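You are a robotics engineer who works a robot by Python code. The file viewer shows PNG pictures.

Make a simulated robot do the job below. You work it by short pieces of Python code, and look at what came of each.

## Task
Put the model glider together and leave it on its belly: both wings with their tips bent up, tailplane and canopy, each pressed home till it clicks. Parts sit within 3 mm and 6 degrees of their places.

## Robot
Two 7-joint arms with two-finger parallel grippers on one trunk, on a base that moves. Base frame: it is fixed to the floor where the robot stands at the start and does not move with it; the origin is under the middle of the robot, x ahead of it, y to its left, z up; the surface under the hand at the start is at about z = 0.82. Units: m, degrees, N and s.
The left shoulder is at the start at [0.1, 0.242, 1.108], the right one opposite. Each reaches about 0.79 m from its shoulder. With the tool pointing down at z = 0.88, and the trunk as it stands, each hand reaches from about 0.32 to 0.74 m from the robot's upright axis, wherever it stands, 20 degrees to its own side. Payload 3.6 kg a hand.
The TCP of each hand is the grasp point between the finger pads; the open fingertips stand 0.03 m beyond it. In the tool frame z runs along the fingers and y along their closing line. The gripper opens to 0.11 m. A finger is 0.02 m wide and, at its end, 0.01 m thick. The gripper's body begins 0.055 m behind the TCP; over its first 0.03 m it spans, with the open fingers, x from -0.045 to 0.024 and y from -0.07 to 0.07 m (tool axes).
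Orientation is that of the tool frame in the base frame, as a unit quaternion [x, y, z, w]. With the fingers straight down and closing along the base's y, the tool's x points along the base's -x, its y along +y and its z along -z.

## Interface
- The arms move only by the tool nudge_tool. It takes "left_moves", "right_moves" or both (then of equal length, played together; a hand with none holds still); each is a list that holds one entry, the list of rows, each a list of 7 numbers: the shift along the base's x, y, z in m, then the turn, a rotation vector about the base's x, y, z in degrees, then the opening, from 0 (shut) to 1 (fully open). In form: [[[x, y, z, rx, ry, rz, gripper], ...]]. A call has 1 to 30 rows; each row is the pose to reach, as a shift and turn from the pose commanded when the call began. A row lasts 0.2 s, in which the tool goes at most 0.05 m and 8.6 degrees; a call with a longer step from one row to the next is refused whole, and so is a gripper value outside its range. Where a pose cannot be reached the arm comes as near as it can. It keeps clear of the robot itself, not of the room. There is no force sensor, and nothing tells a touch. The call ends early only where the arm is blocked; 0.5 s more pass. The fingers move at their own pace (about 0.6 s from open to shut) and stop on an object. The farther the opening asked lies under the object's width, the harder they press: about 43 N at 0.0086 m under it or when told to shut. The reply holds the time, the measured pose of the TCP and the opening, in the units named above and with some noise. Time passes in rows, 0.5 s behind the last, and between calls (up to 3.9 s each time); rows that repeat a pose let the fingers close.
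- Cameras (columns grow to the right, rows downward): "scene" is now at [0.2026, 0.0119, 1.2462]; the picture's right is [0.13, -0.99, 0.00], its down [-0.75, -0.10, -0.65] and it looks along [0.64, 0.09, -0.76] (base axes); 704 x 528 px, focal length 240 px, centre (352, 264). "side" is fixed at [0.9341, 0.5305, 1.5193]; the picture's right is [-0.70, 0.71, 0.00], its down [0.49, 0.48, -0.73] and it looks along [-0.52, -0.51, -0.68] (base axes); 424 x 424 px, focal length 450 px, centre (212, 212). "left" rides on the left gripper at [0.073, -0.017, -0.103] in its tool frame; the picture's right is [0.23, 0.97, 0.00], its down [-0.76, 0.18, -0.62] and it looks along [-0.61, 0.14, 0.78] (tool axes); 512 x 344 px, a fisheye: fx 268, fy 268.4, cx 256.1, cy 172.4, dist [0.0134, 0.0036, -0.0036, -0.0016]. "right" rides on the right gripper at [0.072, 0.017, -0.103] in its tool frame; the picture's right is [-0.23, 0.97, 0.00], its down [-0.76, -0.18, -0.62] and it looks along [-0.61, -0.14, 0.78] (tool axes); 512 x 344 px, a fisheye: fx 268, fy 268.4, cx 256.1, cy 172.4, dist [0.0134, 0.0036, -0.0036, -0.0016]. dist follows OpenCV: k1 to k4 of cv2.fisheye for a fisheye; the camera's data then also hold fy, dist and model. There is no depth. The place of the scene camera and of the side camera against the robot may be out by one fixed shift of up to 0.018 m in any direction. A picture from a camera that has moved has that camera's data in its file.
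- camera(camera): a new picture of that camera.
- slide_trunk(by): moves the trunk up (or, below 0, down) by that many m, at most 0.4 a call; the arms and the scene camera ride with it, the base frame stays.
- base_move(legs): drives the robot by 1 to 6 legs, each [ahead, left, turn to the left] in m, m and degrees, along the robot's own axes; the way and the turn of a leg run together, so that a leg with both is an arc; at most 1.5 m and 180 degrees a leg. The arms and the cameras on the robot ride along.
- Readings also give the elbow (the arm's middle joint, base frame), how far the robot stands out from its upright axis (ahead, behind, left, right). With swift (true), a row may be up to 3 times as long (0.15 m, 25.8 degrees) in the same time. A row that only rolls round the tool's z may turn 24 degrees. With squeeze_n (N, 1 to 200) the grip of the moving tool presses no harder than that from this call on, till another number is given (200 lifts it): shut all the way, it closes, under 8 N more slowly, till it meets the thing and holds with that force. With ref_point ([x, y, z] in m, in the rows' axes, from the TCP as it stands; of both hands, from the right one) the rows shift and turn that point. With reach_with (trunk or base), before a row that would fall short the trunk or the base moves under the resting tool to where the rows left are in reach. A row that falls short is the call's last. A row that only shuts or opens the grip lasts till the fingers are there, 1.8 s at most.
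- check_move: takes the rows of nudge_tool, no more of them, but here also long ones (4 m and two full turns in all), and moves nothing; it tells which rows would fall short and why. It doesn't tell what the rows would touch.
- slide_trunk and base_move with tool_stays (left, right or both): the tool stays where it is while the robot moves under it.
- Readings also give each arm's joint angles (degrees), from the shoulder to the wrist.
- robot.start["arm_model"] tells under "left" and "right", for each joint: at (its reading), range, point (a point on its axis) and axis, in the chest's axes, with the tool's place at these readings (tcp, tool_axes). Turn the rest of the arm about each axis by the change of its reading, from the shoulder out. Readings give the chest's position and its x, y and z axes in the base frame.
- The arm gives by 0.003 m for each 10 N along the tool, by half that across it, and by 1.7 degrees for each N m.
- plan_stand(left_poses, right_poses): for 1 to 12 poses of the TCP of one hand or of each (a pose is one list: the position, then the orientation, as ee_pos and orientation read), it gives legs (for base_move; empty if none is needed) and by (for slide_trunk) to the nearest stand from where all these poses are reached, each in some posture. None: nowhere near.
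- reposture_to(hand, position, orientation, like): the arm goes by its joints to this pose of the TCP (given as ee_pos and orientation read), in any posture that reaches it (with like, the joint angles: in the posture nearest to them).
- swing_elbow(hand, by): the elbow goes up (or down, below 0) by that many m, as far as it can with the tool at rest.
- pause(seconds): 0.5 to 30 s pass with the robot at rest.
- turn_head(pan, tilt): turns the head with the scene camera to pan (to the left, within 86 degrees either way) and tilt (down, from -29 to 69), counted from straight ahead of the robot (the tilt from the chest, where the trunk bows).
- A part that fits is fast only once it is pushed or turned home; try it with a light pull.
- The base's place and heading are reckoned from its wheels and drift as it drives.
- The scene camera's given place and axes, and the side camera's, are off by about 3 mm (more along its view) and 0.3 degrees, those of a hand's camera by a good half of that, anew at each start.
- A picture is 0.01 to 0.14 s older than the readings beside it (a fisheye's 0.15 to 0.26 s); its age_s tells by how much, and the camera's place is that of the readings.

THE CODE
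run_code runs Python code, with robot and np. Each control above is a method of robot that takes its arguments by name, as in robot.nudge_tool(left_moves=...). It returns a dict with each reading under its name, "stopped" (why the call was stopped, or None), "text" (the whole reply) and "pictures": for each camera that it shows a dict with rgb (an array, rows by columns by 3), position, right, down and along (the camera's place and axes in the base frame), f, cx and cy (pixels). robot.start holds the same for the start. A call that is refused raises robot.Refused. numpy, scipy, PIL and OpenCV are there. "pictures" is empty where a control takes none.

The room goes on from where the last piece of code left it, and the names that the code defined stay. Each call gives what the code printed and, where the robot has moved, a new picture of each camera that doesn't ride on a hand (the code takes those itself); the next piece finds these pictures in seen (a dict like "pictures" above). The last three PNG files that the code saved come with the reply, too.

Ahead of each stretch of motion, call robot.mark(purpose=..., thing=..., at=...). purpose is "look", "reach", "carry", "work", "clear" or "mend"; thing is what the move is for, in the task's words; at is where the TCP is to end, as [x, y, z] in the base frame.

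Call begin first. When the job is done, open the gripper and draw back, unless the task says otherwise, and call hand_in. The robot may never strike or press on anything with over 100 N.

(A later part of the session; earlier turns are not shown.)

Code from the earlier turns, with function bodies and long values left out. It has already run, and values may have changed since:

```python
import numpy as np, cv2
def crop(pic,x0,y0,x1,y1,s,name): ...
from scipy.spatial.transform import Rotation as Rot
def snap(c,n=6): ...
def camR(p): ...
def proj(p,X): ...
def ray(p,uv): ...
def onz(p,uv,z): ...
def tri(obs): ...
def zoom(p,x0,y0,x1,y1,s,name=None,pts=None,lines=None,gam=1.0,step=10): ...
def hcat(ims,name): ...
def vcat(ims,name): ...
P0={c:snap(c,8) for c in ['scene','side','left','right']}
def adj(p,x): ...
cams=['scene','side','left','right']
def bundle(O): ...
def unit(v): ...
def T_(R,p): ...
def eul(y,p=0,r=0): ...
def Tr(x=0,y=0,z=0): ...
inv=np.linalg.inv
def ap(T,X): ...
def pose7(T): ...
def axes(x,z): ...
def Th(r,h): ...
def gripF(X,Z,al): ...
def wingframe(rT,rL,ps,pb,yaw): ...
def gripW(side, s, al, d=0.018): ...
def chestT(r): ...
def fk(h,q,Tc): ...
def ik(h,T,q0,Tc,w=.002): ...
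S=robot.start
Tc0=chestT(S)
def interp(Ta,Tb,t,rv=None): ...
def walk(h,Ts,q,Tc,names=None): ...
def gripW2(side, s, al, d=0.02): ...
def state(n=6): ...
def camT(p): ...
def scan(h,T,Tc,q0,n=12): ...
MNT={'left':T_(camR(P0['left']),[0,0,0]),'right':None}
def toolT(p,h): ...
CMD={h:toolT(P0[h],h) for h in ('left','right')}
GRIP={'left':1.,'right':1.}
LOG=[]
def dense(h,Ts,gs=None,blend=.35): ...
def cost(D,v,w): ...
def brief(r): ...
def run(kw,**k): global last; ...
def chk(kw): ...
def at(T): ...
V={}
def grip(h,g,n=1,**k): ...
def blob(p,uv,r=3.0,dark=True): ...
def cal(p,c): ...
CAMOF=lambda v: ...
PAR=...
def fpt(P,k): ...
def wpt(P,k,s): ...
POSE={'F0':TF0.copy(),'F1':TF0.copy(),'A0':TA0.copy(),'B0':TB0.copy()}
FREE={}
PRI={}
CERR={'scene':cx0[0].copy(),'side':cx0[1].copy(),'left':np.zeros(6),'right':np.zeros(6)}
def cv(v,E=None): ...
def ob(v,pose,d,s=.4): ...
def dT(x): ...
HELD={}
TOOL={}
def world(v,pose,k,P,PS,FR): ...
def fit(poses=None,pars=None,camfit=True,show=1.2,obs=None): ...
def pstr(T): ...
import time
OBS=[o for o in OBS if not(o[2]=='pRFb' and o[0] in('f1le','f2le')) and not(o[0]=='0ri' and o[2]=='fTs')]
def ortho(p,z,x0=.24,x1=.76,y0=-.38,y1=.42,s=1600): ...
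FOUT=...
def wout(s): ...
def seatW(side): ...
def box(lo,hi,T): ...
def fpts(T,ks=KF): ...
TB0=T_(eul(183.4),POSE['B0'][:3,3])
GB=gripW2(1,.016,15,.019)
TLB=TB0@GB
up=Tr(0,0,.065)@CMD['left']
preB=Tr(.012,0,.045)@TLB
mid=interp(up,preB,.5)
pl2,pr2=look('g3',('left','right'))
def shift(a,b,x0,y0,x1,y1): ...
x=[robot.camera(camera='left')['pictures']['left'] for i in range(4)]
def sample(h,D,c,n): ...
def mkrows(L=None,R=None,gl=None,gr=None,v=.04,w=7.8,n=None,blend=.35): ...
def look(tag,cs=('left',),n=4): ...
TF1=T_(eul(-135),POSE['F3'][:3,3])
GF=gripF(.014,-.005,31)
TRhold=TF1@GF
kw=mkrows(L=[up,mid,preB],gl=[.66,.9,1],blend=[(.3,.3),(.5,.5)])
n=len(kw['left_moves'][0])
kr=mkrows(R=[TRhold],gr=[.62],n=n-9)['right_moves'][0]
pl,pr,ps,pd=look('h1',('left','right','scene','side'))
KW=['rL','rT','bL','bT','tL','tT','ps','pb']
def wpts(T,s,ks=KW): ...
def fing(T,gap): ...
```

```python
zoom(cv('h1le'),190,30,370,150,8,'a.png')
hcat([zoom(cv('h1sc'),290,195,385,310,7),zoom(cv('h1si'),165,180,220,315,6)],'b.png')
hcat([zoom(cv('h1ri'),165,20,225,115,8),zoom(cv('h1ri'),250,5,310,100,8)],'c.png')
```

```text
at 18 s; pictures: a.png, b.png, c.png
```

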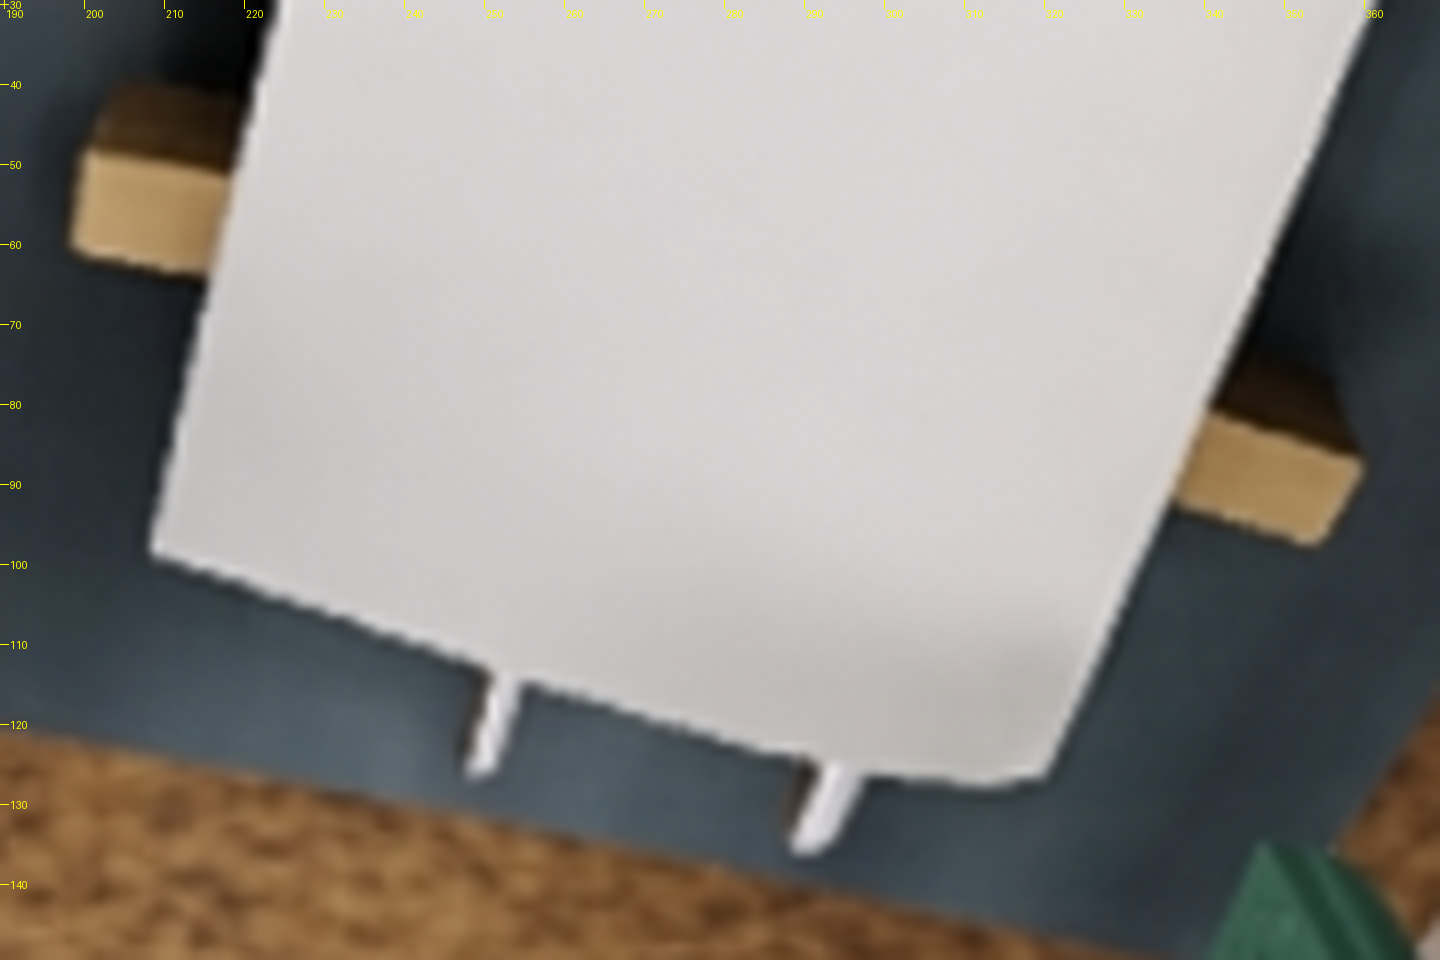

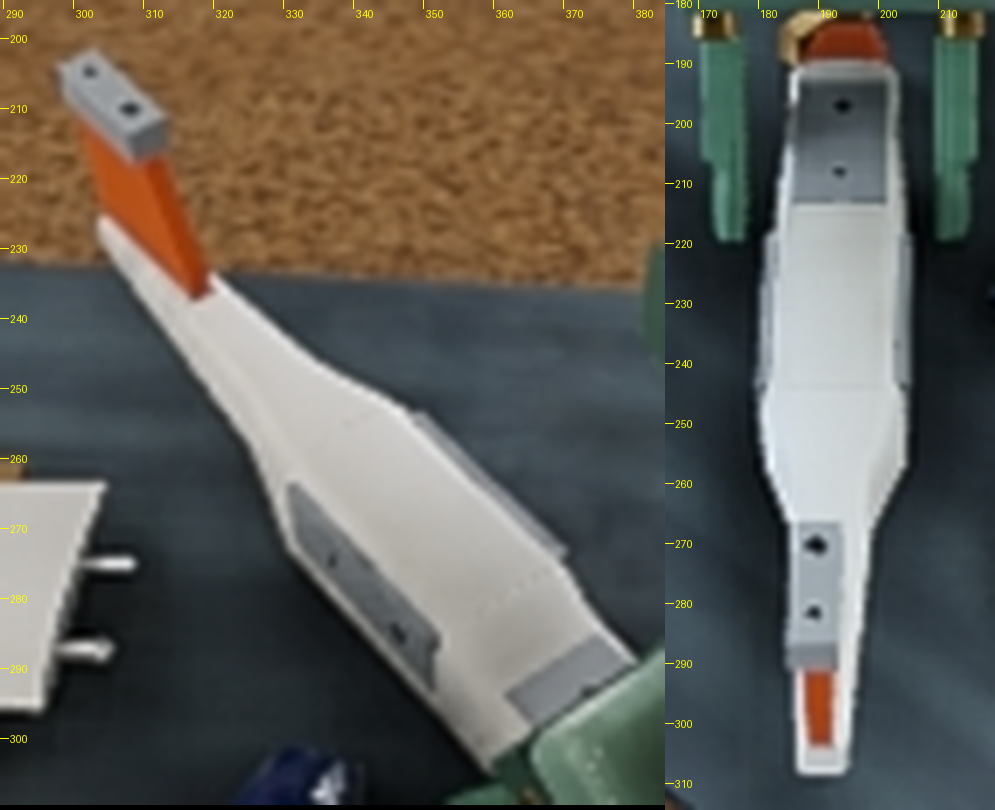

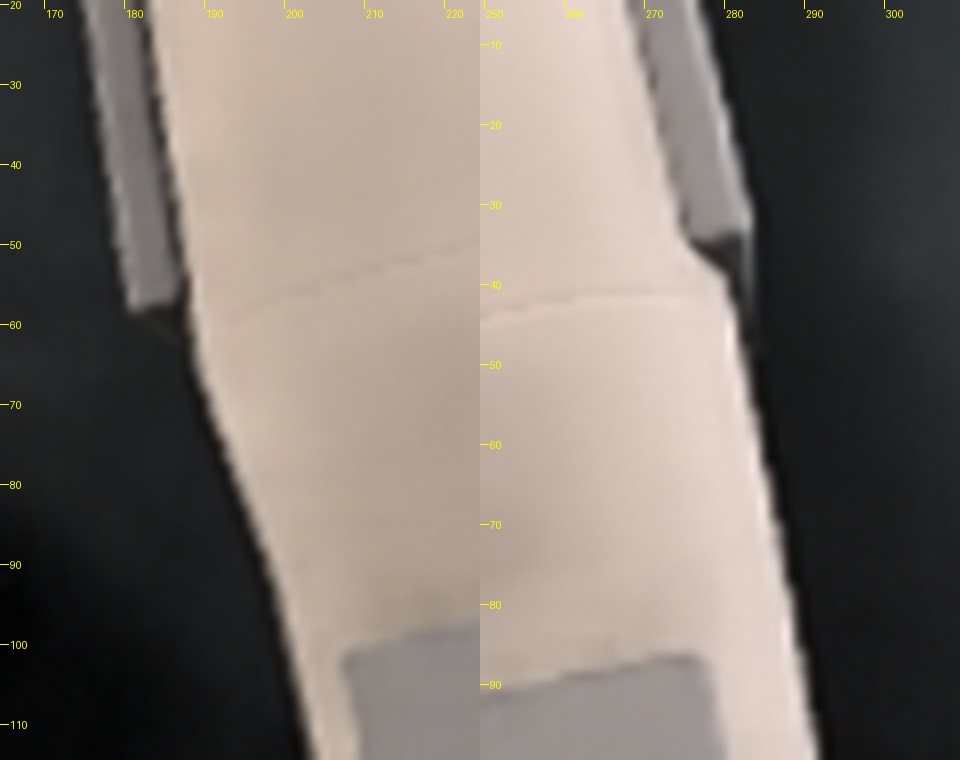

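```python
ob('h1le','B0',{'ps':(249.7,126.2),'pb':(290.3,135.8),'rT':(208.1,98.6)},.4); ob('h1le','B0',{'rL':(320.25,126.6)},1.5)
ob('h1ri','F3',{'fCs':blob(pr,(247,124),7.5)},.2)
ob('h1ri','F3',{'fCb':(262,200.2),'cRR':(206.9,101),'cRL':(277.9,85.8),'pRFt':(180.4,58.4),'pLFt':(283.2,33)},.4)
ob('h1sc','F3',{'fTs':blob(ps,(302.4,204.7),2.2),'fTb':blob(ps,(308,210),2.2)},.3)
ob('h1sc','F3',{'fRs':(336.9,274.4),'fRb':(346.4,284.9),'pRRt':(330.6,263.3),'pRRb':(330.8,272.3),'pRFb':(351,293.3),'pRFt':(351.3,286),'pLRt':(350,253.3),'pLFt':(370.7,273.3)},.5)
ob('h1si','F3',{'fTb':blob(pd,(189.6,270.2),3),'fTs':blob(pd,(189.3,281.5),2.6),'fCb':blob(pd,(194,197),2.6),'fCs':blob(pd,(193.5,208),2.4)},.25)
ob('h1ri','right',{(.01,-.034,.03):(192.3,125.5),(.01,.034,.03):(314,99.5)},1.5)
PRI['F3']=lambda T,P,PS:[T[2,0]/.003,T[2,1]/.003]
PRI['B0']=lambda T,P,PS:[(T[2,3]-PS['A0'][2,3])/.0005,T[2,1]/.002]
fit()
for uv in [(198.25,61),(354.5,97.9),(200.1,48.25),(360,87.25)]: print(ap(inv(POSE['B0']),onz(cv('h1le'),uv,.8435))*1000)
print(proj(cv('h1ri'),fpts(POSE['F3'],['pLFt','pLFb'])))
print({k:FREE[k] for k in FREE if k[0]=='m'})
```

```text
rms px 0.52
  off 0sc None TfL [-1.4  0.1]
  off 0sc None Tap [-1.2  0.2]
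  off 0le F0 pRRt [-1.4 -0.4]
  off 0ri F0 tFR [1.2 0.9]
  off 0si F0 pLRt [-0.4  1.2]
  off f1le F0 pRFt [-1.1 -0.9]
  off f1le F0 pLFt [-0.6 -1.8]
  off f1le left (0.01, -0.044, 0.03) [0.2 1.3]
  off f1le left (0.01, 0.044, 0.03) [-1.9  0.7]
  off f1le left (-0.01, 0.044, 0.03) [-2.2  1.5]
  off f2le F0 pRFt [-1.1  0.7]
  off g1ri right (0.01, 0.0385, 0.03) [-4.5  0.2]
  off g1sc F2 cRL [ 1.3 -0.8]
  off g2le F3 pLRt [1.2 0.2]
  off h1le B0 rL [ 2.2 -1.1]
  off h1ri right (0.01, 0.034, 0.03) [-3.3  0.6]
scene [11.7 -0.7 -2. ] [ 0.24  0.09 -0.15]
side [ 9.5 -0.3 -2.1] [-0.08  0.09 -0.02]
left [ 1.5 -0.1 -1.9] [-0.07 -0.1   0.09]
right [ 1.3  0.2 -0.5] [-0.34 -0.02 -0.2 ]
{'cB': '35.7±0.2', 'wXs': '-83.7±0.3', 'wXb': '-51.8±0.4', 'wW': '24.3±0.1', 'wZ': '-8.3±0.4', 'dih': '1.0±0.5', 'pXr': '-106.4±0.3', 'pXf': '-37.3±0.2', 'pU': '12.9±0.4', 'pD': '11.3±0.6', 'tXb': '-221.1±0.4', 'tXs': '-244.9±0.4', 'tZ': '60.2±0.8', 'cXr': '-14.7±0.1', 'cXf': '50.3±0.3', 'cW': '16.7±0.1', 'tXf': '-210.8±0.6', 'tXr': '-254.5±0.7', 'tW': '7.3±0.6', 'gS': '16.0±0.2', 'gL': '15.5±0.4', 'rLx': '36.2±0.6', 'rTx': '-49.6±0.4', 'rLz': '-2.8±1.1', 'rTz': '-2.5±1.1', 'bLx': '24.1±1.2', 'bTx': '-38.5±1.1', 'bS': '171.4±0.5', 'bLz': '-3.5±1.0', 'bTz': '-3.5±1.1', 'tLx': '3.8±1.3', 'tTx': '-36.2±1.3', 'tS': '201.4±0.5', 'tLz': '8.8±0.9', 'tTz': '8.4±1.1'}
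A0 [492.6 158.7 848.3] ypr [-176.61   -1.91    0.04] sd [0.4 0.4 0.8] [0.1 1.3 0.3]
B0 [331.9 327.2 848.7] ypr [-176.72   -2.03    0.03] sd [0.3 0.5 0.8] [0.1 1.1 0.3]
F0 [686.2  77.4 866.7] ypr [-69.68   2.91  -9.9 ] sd [0.3 0.3 0.7] [0.4 0.2 0.1]
F1 [685.3  76.9 868.3] ypr [-69.46   2.06  -7.4 ] sd [0.3 0.4 0.7] [0.5 0.3 0.2]
F2 [465.4   5.1 875.6] ypr [-134.9    -0.26   -0.1 ] sd [0.3 0.2 0.7] [0.4 0.2 0.1]
F3 [464.5   5.7 870.1] ypr [-135.11   -0.08   -0.16] sd [0.3 0.3 0.7] [0.2 0.2 0.1]
[-59.4208  28.8638  -3.161 ]
[49.4404 28.9991 -7.014 ]
[-59.1193  38.4714  -3.1766]
[48.9267 38.6627 -7.0007]
[[283.522   33.2623]
 [285.1348  49.0662]]
{'mNL': array([0.251 , 0.3638, 0.8266]), 'mNR': array([ 0.2854, -0.2529,  0.8296]), 'mFR': array([ 0.6821, -0.2318,  0.8294]), 'mFL': array([0.6474, 0.3848, 0.828 ])}
at 18 s; pictures: none, as the robot has not moved
```

```python
OBS=[(o if o[1] not in('left','right') else o[:4]+(2.5,)) for o in OBS]
TB0=T_(eul(183.3),POSE['B0'][:3,3]); GB=gripW2(1,.016,15,.019); TLB=TB0@GB
kw=mkrows(L=[Tr(0,0,.018)@TLB,TLB],v=.016)
n=len(kw['left_moves'][0]); kw['right_moves']=[[[0,0,0,0,0,0,max(0,.62-.15*(i+1))] for i in range(n)]]
r=run(kw,squeeze_n=200)
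pl,pr=look('h2',('left','right'))
zoom(cv('h2le'),100,40,420,230,4,'a.png',pts=wpts(POSE['B0'],1),step=20)
zoom(cv('h2ri'),100,0,420,230,4,'b.png',pts=fpts(POSE['F3']),step=20)
```

```text
t 19.9 stopped None chest [0.0798, 0.0002, 1.1124] base [-0.0036, -0.0003, -0.1]
left [0.3393 0.308  0.866 ] err mm [ 0.2  1.3 -1.1] deg [-0.13  0.11  0.15] gap 0.1091 q [72.1, 68.7, -70.9, 142.5, 123.1, -136.3, -144.3] elb [0.2248, 0.5211, 1.0453]
right [ 0.4544 -0.0047  0.8648] err mm [ 0.2 -0.5 -0.2] deg [-0.31  0.21  0.24] gap 0.0396 q [93.6, 27.8, -96.5, 122.5, -150.6, 79.0, 34.3] elb [0.3845, -0.3628, 1.062]
h2 left tool-cmd mm [-0.3  0.1  0.5] deg [0.05 0.17 0.09]
h2 right tool-cmd mm [-0.4 -0.4 -0.4] deg [-0.43  0.26  0.23]
at 20 s; pictures: scene, side, a.png, b.png
```

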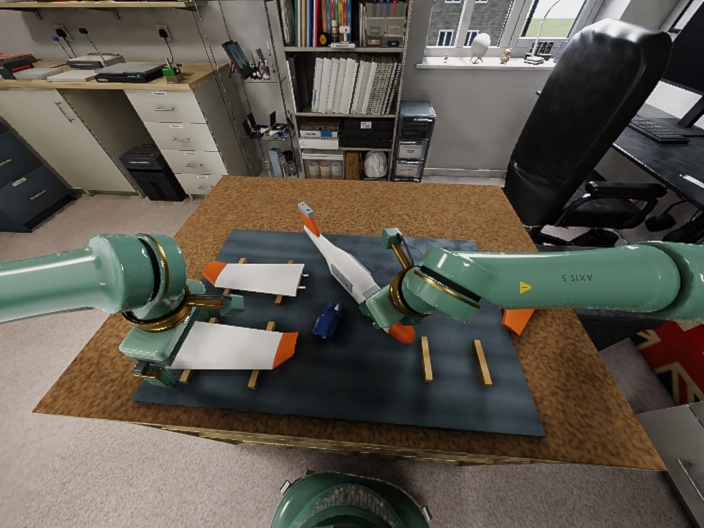

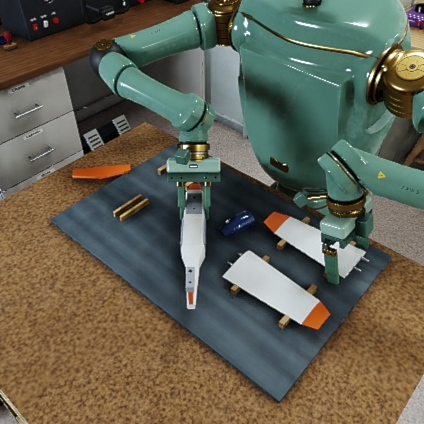

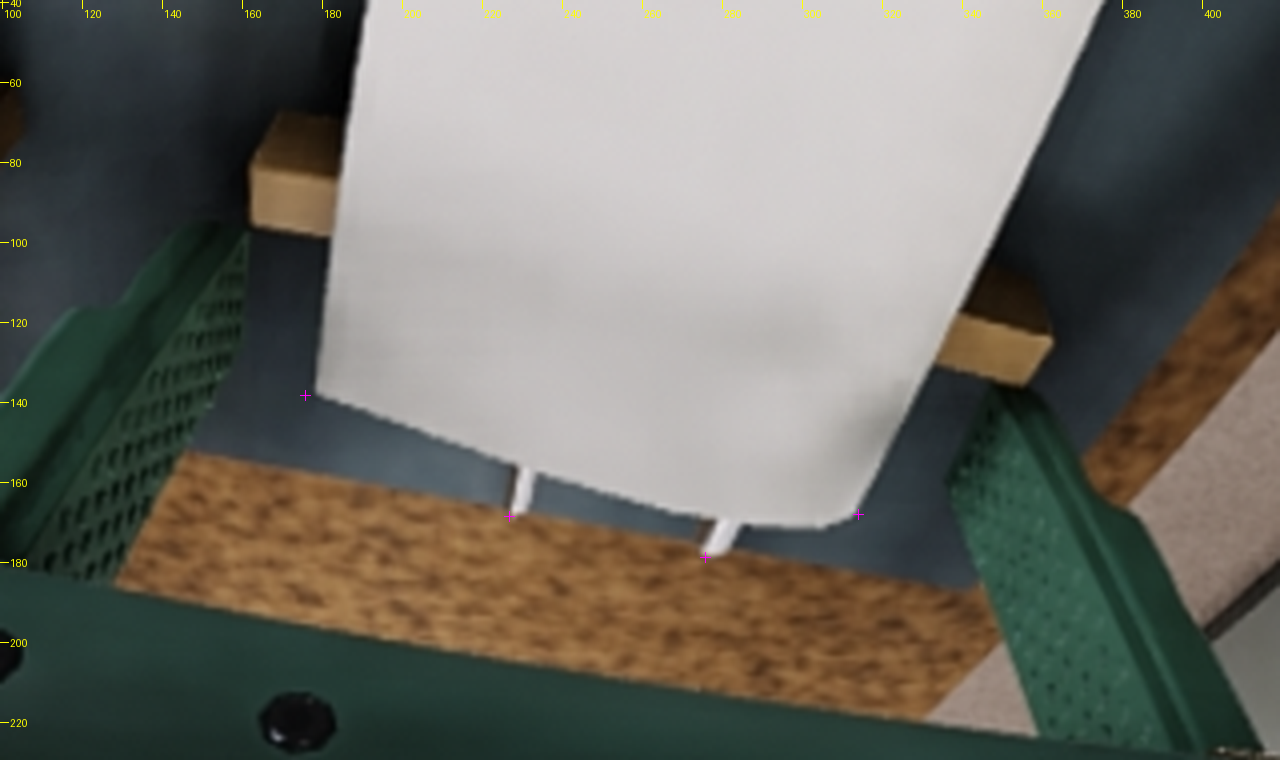

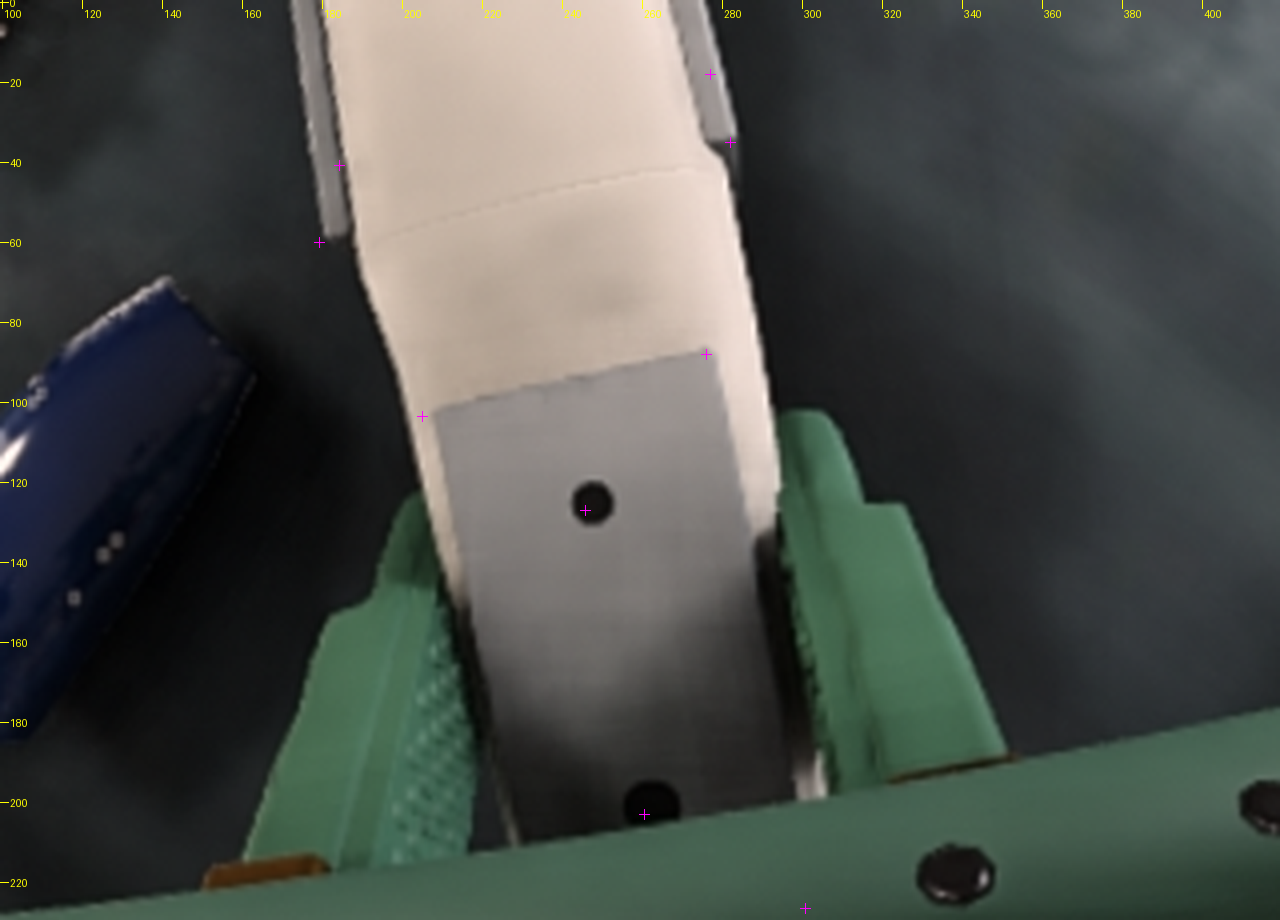

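```python
hcat([zoom(cv('h2le'),168,125,248,180,9),zoom(cv('h2le'),260,140,330,190,9)],'a.png')
r=grip('left',0,squeeze_n=200)
pl,pr=look('h3',('left','right'))
hcat([zoom(cv('h3le'),168,125,248,180,9),zoom(cv('h3le'),260,140,330,190,9)],'b.png')
zoom(cv('h3le'),100,40,420,230,4,'c.png',step=20)
for v in ['0sc','f3sc','g1sc','g2sc','h1sc']: print(v,V[v]['position'],V[v]['along'],shift(V['0sc'],V[v],410,325,560,445))
```

```text
t 21.0 stopped None chest [0.08, 0.0001, 1.1124] base [-0.0036, -0.0003, -0.1]
left [0.3397 0.3082 0.8656] err mm [ 0.6  1.5 -1.5] deg [0.04 0.27 0.25] gap 0.0828 q [72.0, 68.7, -70.9, 142.3, 123.0, -136.3, -144.4] elb [0.2248, 0.5211, 1.0453]
right [ 0.4545 -0.0047  0.8647] err mm [ 0.3 -0.5 -0.3] deg [-0.25  0.35  0.28] gap 0.0396 q [93.6, 27.9, -96.5, 122.5, -150.6, 79.0, 34.3] elb [0.3845, -0.3628, 1.062]
h3 left tool-cmd mm [0.1 0.3 0. ] deg [0.06 0.25 0.09]
h3 right tool-cmd mm [-0.3 -0.4 -0.6] deg [-0.37  0.25  0.24]
0sc [0.2026 0.0119 1.2462] [ 0.6449  0.0861 -0.7594] [-0. -0.]
f3sc [0.2025 0.0118 1.2466] [ 0.6448  0.0862 -0.7595] [0.0004 0.0471]
g1sc [0.2022 0.0118 1.2473] [ 0.6448  0.0862 -0.7595] [-0.287  -0.0767]
g2sc [0.2019 0.0117 1.2474] [ 0.6449  0.0862 -0.7594] [-0.3118 -0.1546]
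h1sc [0.2013 0.012  1.2488] [ 0.6449  0.0861 -0.7594] [-0.4495 -0.4022]
at 21 s; pictures: scene, side, a.png, b.png, c.png
```

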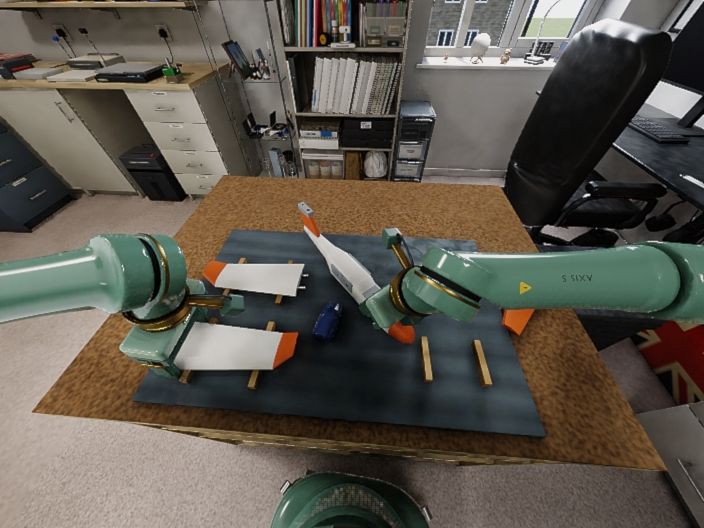

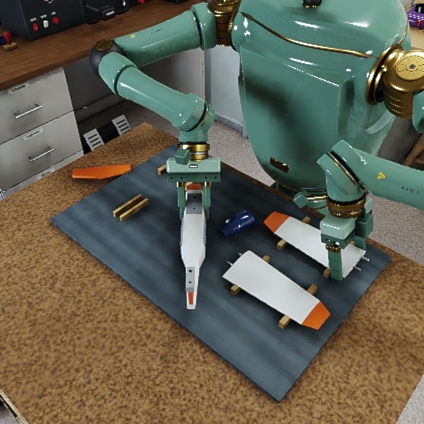

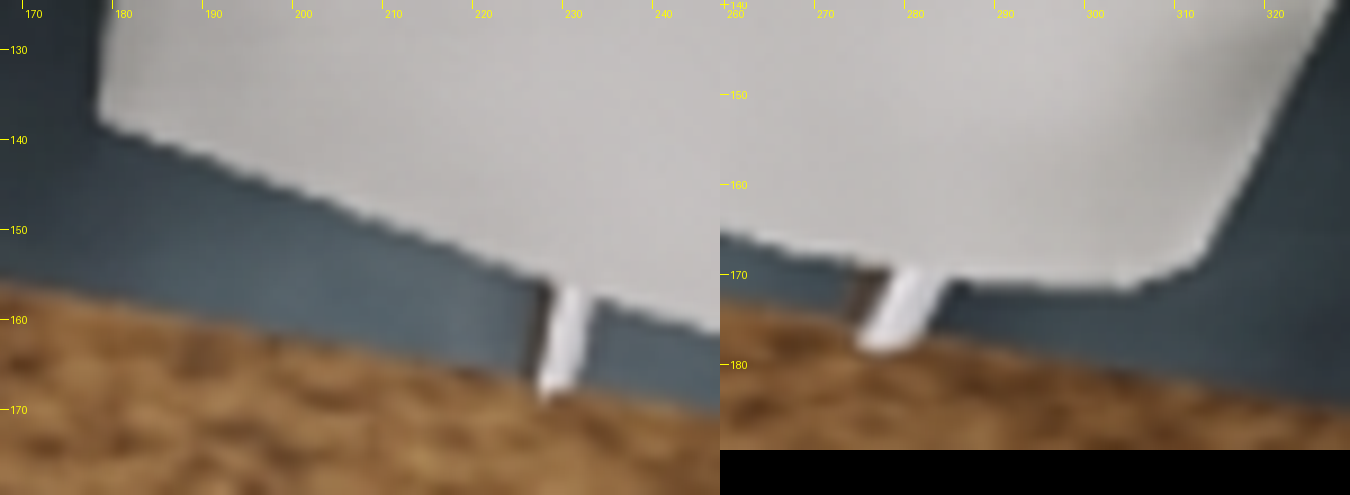

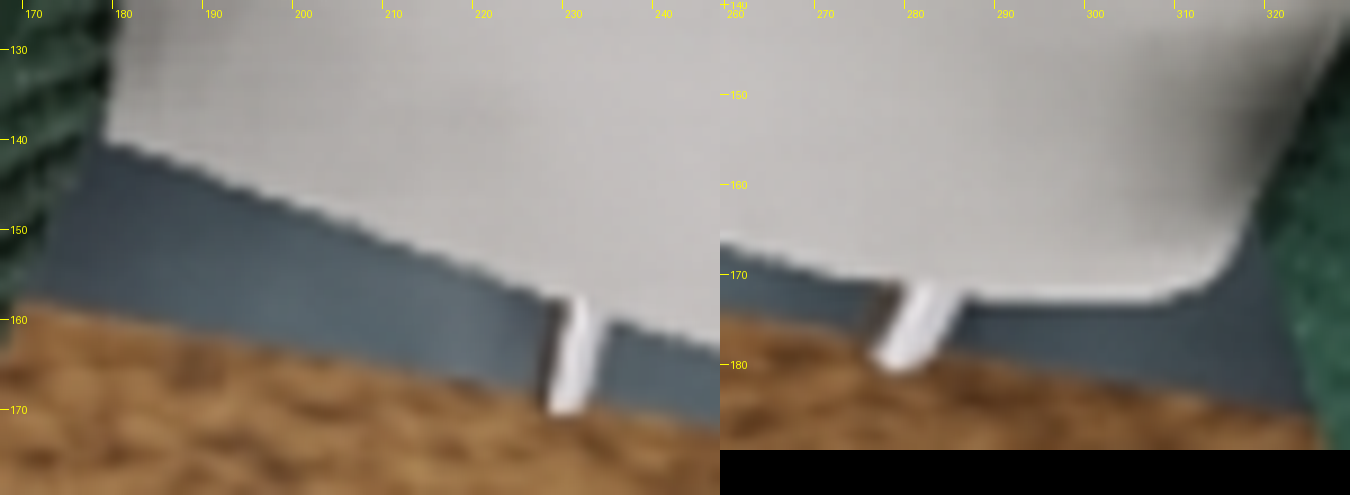

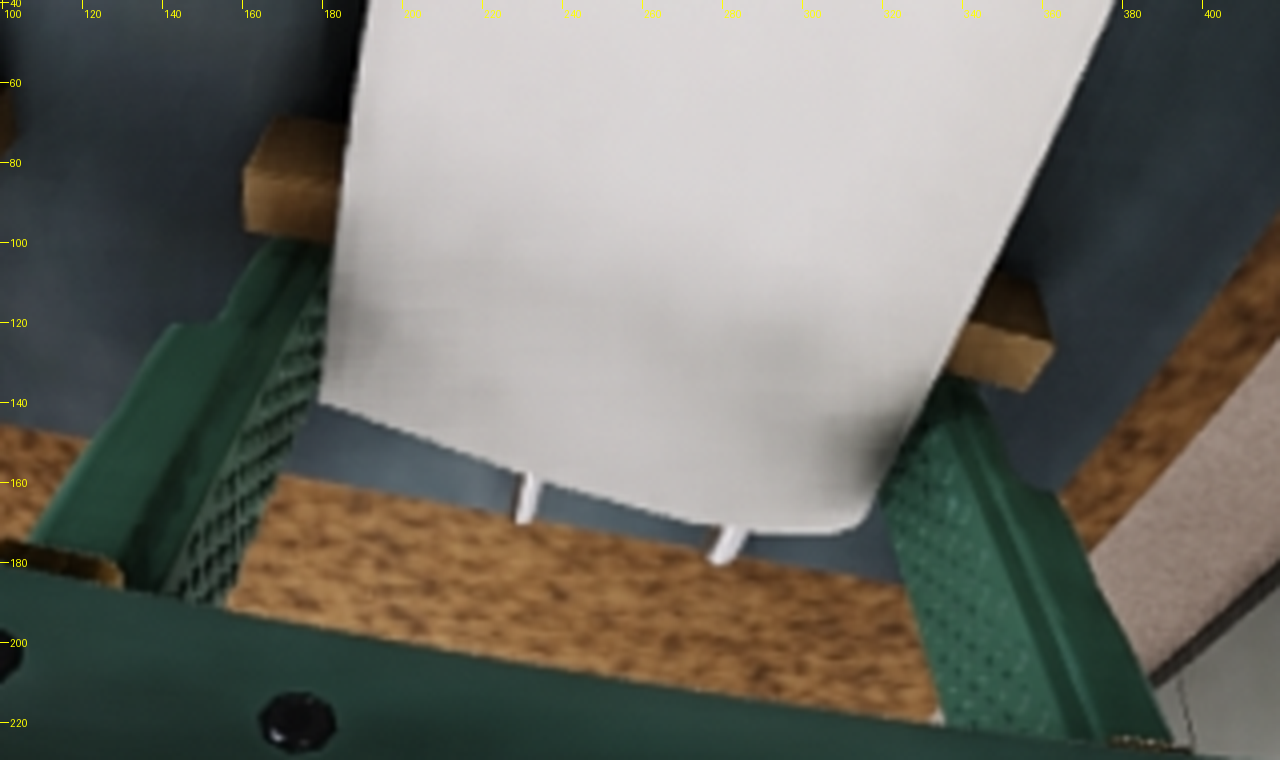

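```python
from scipy.sparse import lil_matrix
PAR.update(eS=.0013,eB=.0023)
_w=wpt
def wpt(P,k,s):
    if k=='ts': return [-P['gS'],-s*P['gL'],P['eS']]   # upper rim of the peg's end, as seen from above and behind
    if k=='tb': return [P['gS'],-s*P['gL'],P['eB']]
    return _w(P,k,s)
MODEL={'F':fpt,'A':lambda P,k:wpt(P,k,-1),'B':lambda P,k:wpt(P,k,1)}
TOOL0={}; TSIG={}
def fuse(tag,h,r,cmd,free=True):
    Ts=[toolT(V[tag+h[:2]],h),Th(r,h)]; w=[1,1]
    if free: Ts.append(cmd); w.append(1.5)
    T=T_(Rot.from_matrix([x[:3,:3] for x in Ts]).mean(w).as_matrix(),np.average([x[:3,3] for x in Ts],0,w))
    TOOL0[(tag,h)]=T; TOOL[(tag,h)]=T.copy(); TSIG[(tag,h)]=(.0005,.0015) if free else (.0007,.002)
for tag,i in dict(f1=0,f2=1,f3=2,g1=3,g2=5,h1=6,h2=7,h3=8).items():
    for h in ('left','right'):
        if tag+h[:2] in V: fuse(tag,h,LOG[i][0],LOG[i][1][h])
for h in ('left','right'): fuse('0',h,S,None,False)
def look(tag,cs=('left',),n=4,free=True):
    for c in cs:
        V[tag+c[0:2]]=snap(c,n)
        if c in('left','right'):
            fuse(tag,c,last,CMD[c],free); T=toolT(V[tag+c[:2]],c)
            print(tag,c,'cam tool-cmd mm',np.round((T[:3,3]-CMD[c][:3,3])*1000,1),'deg',np.round(Rot.from_matrix(T[:3,:3]@CMD[c][:3,:3].T).as_rotvec(degrees=True),2))
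    return [V[tag+c[0:2]] for c in cs]
def setcam(p,T):
    q=dict(p); q['position']=T[:3,3]; q['right'],q['down'],q['along']=T[:3,:3].T; return q
def cv(v,E=None,TL=None):
    E=E or CERR; TL=TL or TOOL; c=CAMOF(v)
    if c in('scene','side'): return adj(V[v],E[c])
    return setcam(V[v],TL[(v[:-2],c)]@MNT[c]@dT(E[c]))
def world(v,pose,k,P,PS,FR,TL):
    if pose is None: return FR[k]
    if pose in('left','right'): return ap(TL[(v[:-2],pose)],k)
    X=ap(PS[pose],MODEL[pose[0]](P,k))
    if pose in HELD: X=ap(TL[(v[:-2],HELD[pose])],X)
    return X
PSIG={'dih':.3,'eS':.0004,'eB':.0004}; PAR0=dict(PAR); TIE=[]
def fit(poses=None,pars=None,camfit=True,show=1.3,tags=None,nfev=12,toolfit=True):
    obs=[o for o in OBS if (poses is None or o[1] in poses) and (tags is None or o[0][:-2] in tags)]
    poses=sorted({o[1] for o in obs}-{None,'left','right'}); fr=sorted({o[2] for o in obs if o[1] is None}); pars=list(PAR) if pars is None else pars
    tl=sorted({(o[0][:-2],CAMOF(o[0])) for o in obs if CAMOF(o[0]) in('left','right')}|{(o[0][:-2],HELD[o[1]]) for o in obs if o[1] in HELD}) if toolfit else []
    sp={'scene':.01,'side':.01,'left':.0015,'right':.0015}; sr={'scene':.3,'side':.3,'left':.18,'right':.18}
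    blocks=([('E',c,6) for c in cams] if camfit else [])+[('P',k,1) for k in pars]+[('S',n,6) for n in poses]+[('R',n,3) for n in fr]+[('T',t,6) for t in tl]
    st=dict(E=dict(CERR),P=dict(PAR),S=dict(POSE),R=dict(FREE),T=dict(TOOL))
    def lg(T): return np.r_[T[:3,3],Rot.from_matrix(T[:3,:3]).as_rotvec()]
    terms=[]; byv={}
    for o in obs: byv.setdefault((o[0],o[1]),[]).append(o)
    def mk(v,os_):
        uv=np.array([o[3] for o in os_]); sg=np.array([o[4] for o in os_])[:,None]
        return lambda s:((proj(cv(v,s['E'],s['T']),[world(v,o[1],o[2],s['P'],s['S'],s['R'],s['T']) for o in os_])-uv)/sg).ravel()
    class Spy(dict):
        def __init__(s,d,kind,seen_): super().__init__(d); s.kind=kind; s.seen=seen_
        def __getitem__(s,k): s.seen.add((s.kind,k)); return super().__getitem__(k)
    for (v,po),os_ in byv.items(): terms.append((mk(v,os_),os_))
    if camfit:
        for c in cams: terms.append((lambda s,c=c:np.r_[s['E'][c][:3]/sp[c],s['E'][c][3:]/np.radians(sr[c])],None))
    for k in pars: terms.append((lambda s,k=k:np.array([(s['P'][k]-PAR0.get(k,PAR[k]))/PSIG.get(k,.02)]),None))
    for t in tl: terms.append((lambda s,t=t:lg(inv(TOOL0[t])@s['T'][t])/np.repeat(TSIG[t],3),None))
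    for n in poses:
        terms.append((lambda s,n=n:lg(inv(POSE[n])@s['S'][n])/np.repeat([.05,.5],3),None))
        if n in PRI: terms.append((lambda s,n=n:np.array(PRI[n](s['S'][n],s['P'],s['S'])),None))
    for need,f in TIE:
        if any(n in poses for n in need): terms.append((lambda s,f=f:np.array(f(s)),None))
    deps=[]
    for f,_ in terms:
        sn=set(); f({k:Spy(d,k,sn) for k,d in st.items()}); deps.append(sn)
    def step(s,kind,key,d):
        o=s[kind][key]; s[kind][key]=o@dT(d) if kind in 'ST' else (o+d[0] if kind=='P' else o+d)
    off=np.cumsum([0]+[b[2] for b in blocks])
    for it in range(nfev):
        r0=[f(st) for f,_ in terms]; ro=np.cumsum([0]+[len(x) for x in r0]); J=np.zeros((ro[-1],off[-1]))
        for bi,(kind,key,m) in enumerate(blocks):
            ts=[i for i,dp in enumerate(deps) if (kind,key) in dp]; o=st[kind][key]
            for j in range(m):
                d=np.zeros(m); d[j]=1e-6; step(st,kind,key,d)
                for i in ts: J[ro[i]:ro[i+1],off[bi]+j]=(terms[i][0](st)-r0[i])/1e-6
                st[kind][key]=o
        r=np.concatenate(r0); w=np.concatenate([1/(1+(x/2)**2) if t[1] else np.ones(len(x)) for x,t in zip(r0,terms)])
        H=J.T@(J*w[:,None]); dx=-np.linalg.solve(H+1e-6*np.eye(len(H)),J.T@(w*r))
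        for bi,(kind,key,m) in enumerate(blocks): step(st,kind,key,dx[off[bi]:off[bi+1]])
        if np.abs(dx).max()<5e-5: break
    sd=np.sqrt(np.diag(np.linalg.inv(H+1e-6*np.eye(len(H))))); SD={(b[0],b[1]):sd[off[i]:off[i+1]] for i,b in enumerate(blocks)}
    CERR.update(st['E']); PAR.update(st['P']); POSE.update(st['S']); FREE.update(st['R']); TOOL.update(st['T'])
    es=[]
    for f,os_ in terms:
        if os_:
            for o,e in zip(os_,f(st).reshape(-1,2)):
                e=e*o[4]; es.append(e)
                if np.hypot(*e)>show and o[4]<2: print('  off',o[0],o[1],o[2],np.round(e,1))
    print('it',it,'rms px %.2f'%np.sqrt(np.mean(np.square(es))))
    if camfit: print({c:(np.round(CERR[c][:3]*1000,1).tolist(),np.round(np.degrees(CERR[c][3:]),2).tolist()) for c in cams})
    if pars: print(' '.join('%s %.1f±%.1f'%((k,np.degrees(PAR[k]),np.degrees(SD[('P',k)][0])) if k=='dih' else (k,PAR[k]*1000,SD[('P',k)][0]*1000)) for k in pars))
    for n in poses: u=SD[('S',n)]; print(n,pstr(POSE[n]),'sd',np.round(u[:3]*1000,1),np.round(np.degrees(u[3:]),1))
    return SD
def lg(T): return np.r_[T[:3,3],Rot.from_matrix(T[:3,:3]).as_rotvec()]
OBS=[o for o in OBS if not(o[0]=='h1le' and o[2] in('ps','pb'))]
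ob('h1le','B0',{'ts':(249.2,126.3),'tb':(289.7,136)},.4)
ob('h2le','B0',{'ts':(228.6,168.5),'tb':(277.2,178.6),'rT':(178.2,138)},.6)
POSE['B1']=inv(TOOL[('h3','left')])@POSE['B0']; HELD['B1']='left'
ob('h3le','B1',{'ts':(229.7,170.6),'tb':(278.6,180.8),'rT':(179,140.3)},.4)
TIE.append((['B1'],lambda s:lg(inv(s['S']['B0'])@s['T'][('h3','left')]@s['S']['B1'])/np.array([.002,.001,.0003,.003,.005,.03])))
pr=V['h3ri']; POSE['F4']=inv(TOOL[('h3','right')])@POSE['F3']; HELD['F4']='right'
ob('h3ri','F4',{'fCs':blob(pr,(247.5,125),7.5)},.2)
ob('h3ri','F4',{'fCb':(262.2,201.3),'cRR':(207.2,101.9),'cRL':(278.2,86.6),'pRFt':(180.4,59),'pLFt':(283.3,33.6)},.5)
TIE.append((['F4'],lambda s:lg(inv(s['S']['F3'])@s['T'][('h3','right')]@s['S']['F4'])/np.array([.0005,.001,.0003,.005,.003,.01])))
t=time.time(); SD=fit(); print(time.time()-t)
```

```text
off 0le F0 pRRt [-1.4 -0.5]
  off 0ri F0 tFR [1.1 0.9]
  off f2le F0 pRFt [-1.7  0.2]
  off g1sc F2 cRL [ 1.2 -0.6]
  off h1le B0 rL [ 1.8 -1.5]
it 5 rms px 0.42
{'scene': ([11.8, -0.8, -3.8], [0.3, 0.08, -0.18]), 'side': ([8.6, -0.8, -2.8], [-0.05, 0.0, -0.05]), 'left': ([0.6, -0.2, -1.6], [0.01, -0.01, 0.2]), 'right': ([0.6, 1.1, 0.6], [-0.12, 0.1, -0.12])}
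cB 35.9±0.2 wXs -83.6±0.3 wXb -51.8±0.3 wW 24.4±0.1 wZ -8.0±0.4 dih 0.8±0.5 pXr -106.5±0.3 pXf -37.4±0.2 pU 13.1±0.4 pD 11.3±0.5 tXb -220.8±0.5 tXs -244.7±0.5 tZ 60.6±0.7 cXr -14.8±0.1 cXf 50.6±0.3 cW 16.8±0.1 tXf -210.6±0.6 tXr -254.3±0.7 tW 7.2±0.5 gS 15.9±0.1 gL 15.4±0.4 rLx 36.6±0.5 rTx -49.2±0.3 rLz -1.3±1.0 rTz -2.6±0.9 bLx 24.6±1.0 bTx -38.1±1.0 bS 171.6±0.5 bLz -2.1±0.9 bTz -3.3±1.0 tLx 4.0±1.1 tTx -35.9±1.2 tS 201.5±0.5 tLz 9.9±0.8 tTz 8.5±1.0 eS 1.2±0.4 eB 2.1±0.4
A0 [492.9 158.9 846.3] ypr [-176.72   -0.75    0.02] sd [0.4 0.4 0.9] [0.1 1.1 0.3]
B0 [332.4 327.6 846.4] ypr [-176.62   -0.78    0.01] sd [0.4 0.6 0.9] [0.1 1.  0.3]
B1 [-15.4   6.7  24.8] ypr [  89.66    0.74 -164.97] sd [0.4 0.8 0.9] [0.2 1.  0.7]
F0 [686.   77.4 865.4] ypr [-69.76   2.88  -9.85] sd [0.4 0.5 0.9] [0.3 0.2 0.1]
F1 [684.5  77.4 866.3] ypr [-69.53   2.13  -7.54] sd [0.5 0.5 0.9] [0.4 0.2 0.1]
F2 [465.4   5.6 873.1] ypr [-134.95   -0.11   -0.14] sd [0.4 0.4 1. ] [0.4 0.2 0.1]
F3 [464.7   5.7 868.5] ypr [-135.14   -0.12    0.01] sd [0.4 0.4 0.9] [0.2 0.1 0.1]
F4 [14.9  0.5  4.5] ypr [-179.7    30.85 -179.82] sd [0.4 0.4 0.9] [0.3 0.2 0.2]
2.3080031871795654
at 21 s; pictures: none, as the robot has not moved
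```

```python
PRI['A0']=lambda T,P,PS:[T[2,1]/.002,(P['bLz']-P['rLz'])/.002,T[2,0]/.008]
PRI['B0']=lambda T,P,PS:[(T[2,3]-PS['A0'][2,3])/.0005,T[2,1]/.002,T[2,0]/.008]
SD=fit(show=3)
TFn=TOOL[('h3','right')]@POSE['F4']; print(pstr(TFn))
def wingAt(side,gap,dx=0,dz=0,G='B1',TF=None):   # tool pose with the wing's root `gap` off its seat
    return (TFn if TF is None else TF)@seatW(side)@Tr(dx,side*gap,dz)@inv(POSE[G])
way=[Tr(.015,0,.04)@CMD['left'],wingAt(1,-.17,-.035,.05),wingAt(1,.036,-.03,.047),wingAt(1,.0245)]
kw=mkrows(L=way,blend=[(.5,.2),(.4,.2),(.08,.3)],v=.035); chk(kw)
im,d,f=ortho(cv('0sc'),.842); d.line([f(x) for x in ap(TFn,FOUT)],fill=(255,0,255))
TR=CMD['right']
for L in box([-.045,-.06,-.1],[.024,.06,-.05],TR)+box([-.015,-.015,-.03],[.015,.015,0],TR@MNT['right']): d.line([f(x) for x in L],fill=(255,0,0))
for x in kw['left_moves'][0]:
    T=T_(Rot.from_rotvec(x[3:6],degrees=True).as_matrix()@CMD['left'][:3,:3],CMD['left'][:3,3]+x[:3]); W=T@POSE['B1']
    d.line([f(y) for y in ap(W,wout(1))],fill=(0,255,0)); print(np.round(ap(inv(TFn),W[:3,3])*1000),end='')
im.save('a.png')
q=walk('left',way,np.array(last['left_joint angles']),Tc0)
```

```text
it 2 rms px 0.42
{'scene': ([11.8, -0.8, -3.8], [0.3, 0.07, -0.18]), 'side': ([8.5, -0.8, -2.8], [-0.05, 0.0, -0.05]), 'left': ([0.6, -0.2, -1.6], [0.01, -0.01, 0.2]), 'right': ([0.6, 1.1, 0.6], [-0.12, 0.1, -0.12])}
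cB 35.9±0.2 wXs -83.6±0.3 wXb -51.8±0.3 wW 24.4±0.1 wZ -8.0±0.4 dih 0.8±0.5 pXr -106.5±0.3 pXf -37.4±0.2 pU 13.1±0.4 pD 11.3±0.5 tXb -220.8±0.5 tXs -244.7±0.5 tZ 60.6±0.7 cXr -14.8±0.1 cXf 50.6±0.3 cW 16.8±0.1 tXf -210.6±0.6 tXr -254.3±0.7 tW 7.2±0.5 gS 15.9±0.1 gL 15.3±0.4 rLx 36.6±0.5 rTx -49.2±0.3 rLz -0.9±0.7 rTz -3.1±0.6 bLx 24.5±1.0 bTx -38.1±1.0 bS 171.6±0.5 bLz -1.8±0.8 bTz -3.8±0.8 tLx 3.8±1.1 tTx -36.1±1.1 tS 201.5±0.5 tLz 9.9±0.8 tTz 8.1±0.8 eS 1.0±0.3 eB 2.2±0.3
A0 [492.9 158.9 846.3] ypr [-176.69   -0.04    0.02] sd [0.4 0.4 0.9] [0.1 0.4 0.3]
B0 [332.4 327.6 846.4] ypr [-176.66   -0.1     0.01] sd [0.4 0.6 0.9] [0.1 0.4 0.3]
B1 [-15.4   6.7  24.8] ypr [  89.58    0.06 -164.96] sd [0.4 0.8 0.9] [0.2 0.5 0.7]
F0 [686.   77.4 865.4] ypr [-69.76   2.88  -9.86] sd [0.4 0.5 0.9] [0.3 0.2 0.1]
F1 [684.5  77.4 866.3] ypr [-69.53   2.13  -7.54] sd [0.5 0.5 0.9] [0.4 0.2 0.1]
F2 [465.4   5.6 873.1] ypr [-134.94   -0.11   -0.15] sd [0.4 0.4 1. ] [0.4 0.2 0.1]
F3 [464.7   5.7 868.5] ypr [-135.14   -0.12    0.01] sd [0.4 0.4 0.9] [0.2 0.1 0.1]
F4 [14.9  0.5  4.5] ypr [-179.7    30.85 -179.83] sd [0.4 0.4 0.9] [0.3 0.2 0.2]
[465.    5.7 868.5] ypr [-135.11   -0.1     0.02]
rows 16 | every row is in reach
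[-137. -318.   -5.][-139. -298.   19.][-132. -268.   25.][-125. -238.   29.][-117. -207.   34.][-110. -174.   38.][-105. -140.   40.][-102. -106.   41.][-101.  -72.   41.][-100.  -38.   40.][-99.  -4.  40.][-98.  30.  39.][-92.  58.  30.][-78.  53.   8.][-70.  50.  -5.][-68.  49.  -8.]left 0 [  83.   68.  -72.  140.  136. -142. -141.] err 0.0/0.0 elb [0.24 0.52 1.07] wr [0.36 0.26 1.09]
left 1 [ 101.   35.  -87.  107.  146. -135. -103.] err 0.0/0.0 elb [0.37 0.4  1.1 ] wr [0.49 0.14 1.11]
left 2 [ 101.  -10.  -81.   34.  133. -139. -130.] err 0.0/0.0 elb [0.4  0.16 1.1 ] wr [ 0.63 -0.01  1.11]
left 3 [  95.   -5.  -83.   48.  130. -133. -124.] err 0.0/0.0 elb [0.4  0.18 1.07] wr [ 0.6  -0.03  1.06]
at 21 s; pictures: scene, side, a.png
```

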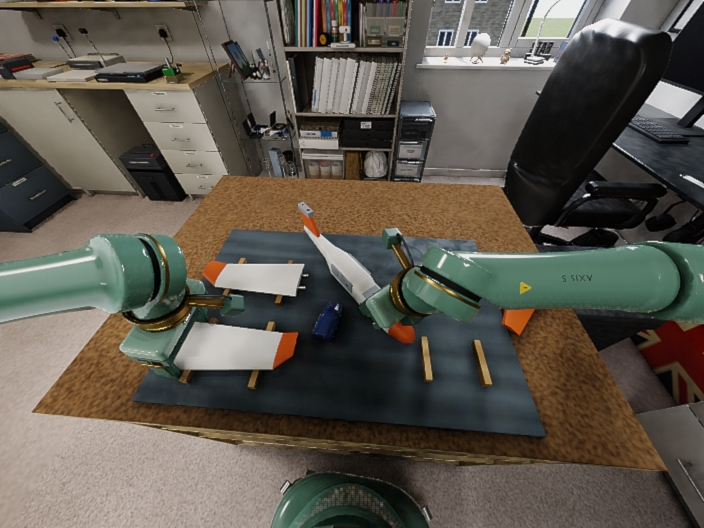

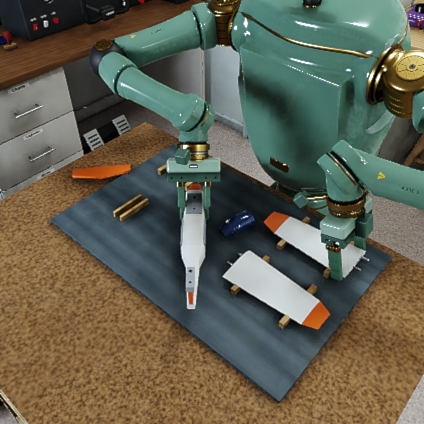

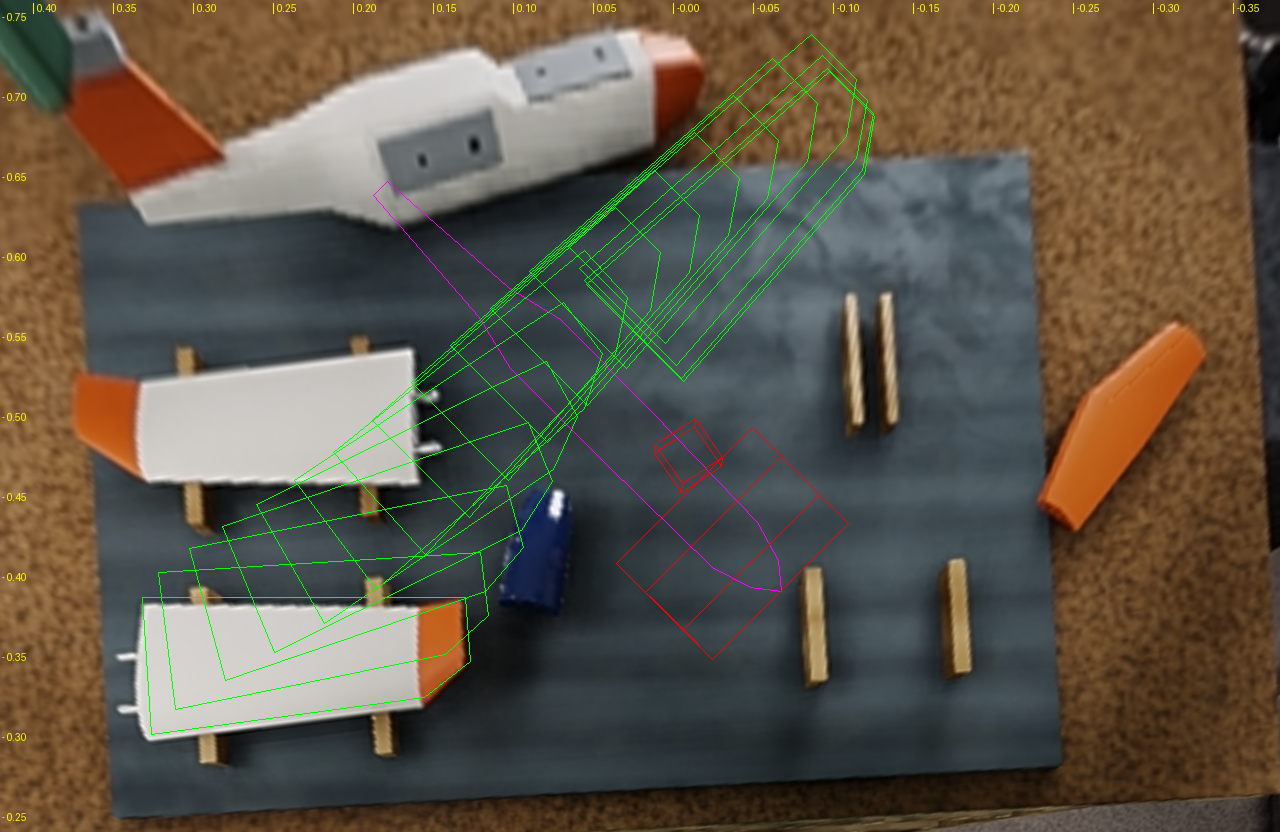

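```python
robot.mark(purpose='carry',thing='left wing',at=at(wingAt(1,.0245)))
w1=Tr(.012,0,.04)@CMD['left']; w2=interp(w1,wingAt(1,-.17,-.035,.052),.45)
r=run(mkrows(L=[w1,w2],blend=[(.5,.3)],v=.03))
pl,ps,pd=look('i1',('left','scene','side'))
W=TOOL[('i1','left')]@POSE['B1']
print(shift(V['h3le'],pl,215,150,245,172),shift(V['h3le'],pl,170,125,200,150))
hcat([zoom(cv('i1le'),168,125,248,180,9,pts=wpts(W,1,['ts','tb','rT'])),zoom(cv('i1le'),260,140,330,190,9,pts=wpts(W,1,['ts','tb','rT']))],'a.png')
hcat([zoom(cv('i1sc'),200,230,380,350,4,pts=wpts(W,1)),zoom(cv('i1si'),200,180,330,290,5,pts=wpts(W,1))],'b.png')
zoom(cv('i1le'),0,0,512,230,2,'c.png',step=20)
```

```text
t 22.6 stopped None chest [0.0803, -0.0009, 1.1131] base [-0.0036, -0.0003, -0.1]
left [0.3968 0.2464 0.919 ] err mm [-1.   0.8  0.6] deg [-0.12  0.18 -0.16] gap 0.0828 q [96.2, 52.3, -83.5, 127.4, 142.4, -138.6, -120.3] elb [0.3128, 0.4713, 1.0874]
right [ 0.4545 -0.0047  0.8646] err mm [ 0.3 -0.5 -0.4] deg [-0.24  0.39  0.13] gap 0.0396 q [94.0, 27.8, -97.2, 122.4, -150.4, 78.3, 34.9] elb [0.3883, -0.3615, 1.0608]
i1 left cam tool-cmd mm [-1.4  0.8  1.2] deg [-0.16  0.18 -0.27]
[-0.6905  0.0064] [0.2077 0.2168]
at 23 s; pictures: scene, side, a.png, b.png, c.png
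```

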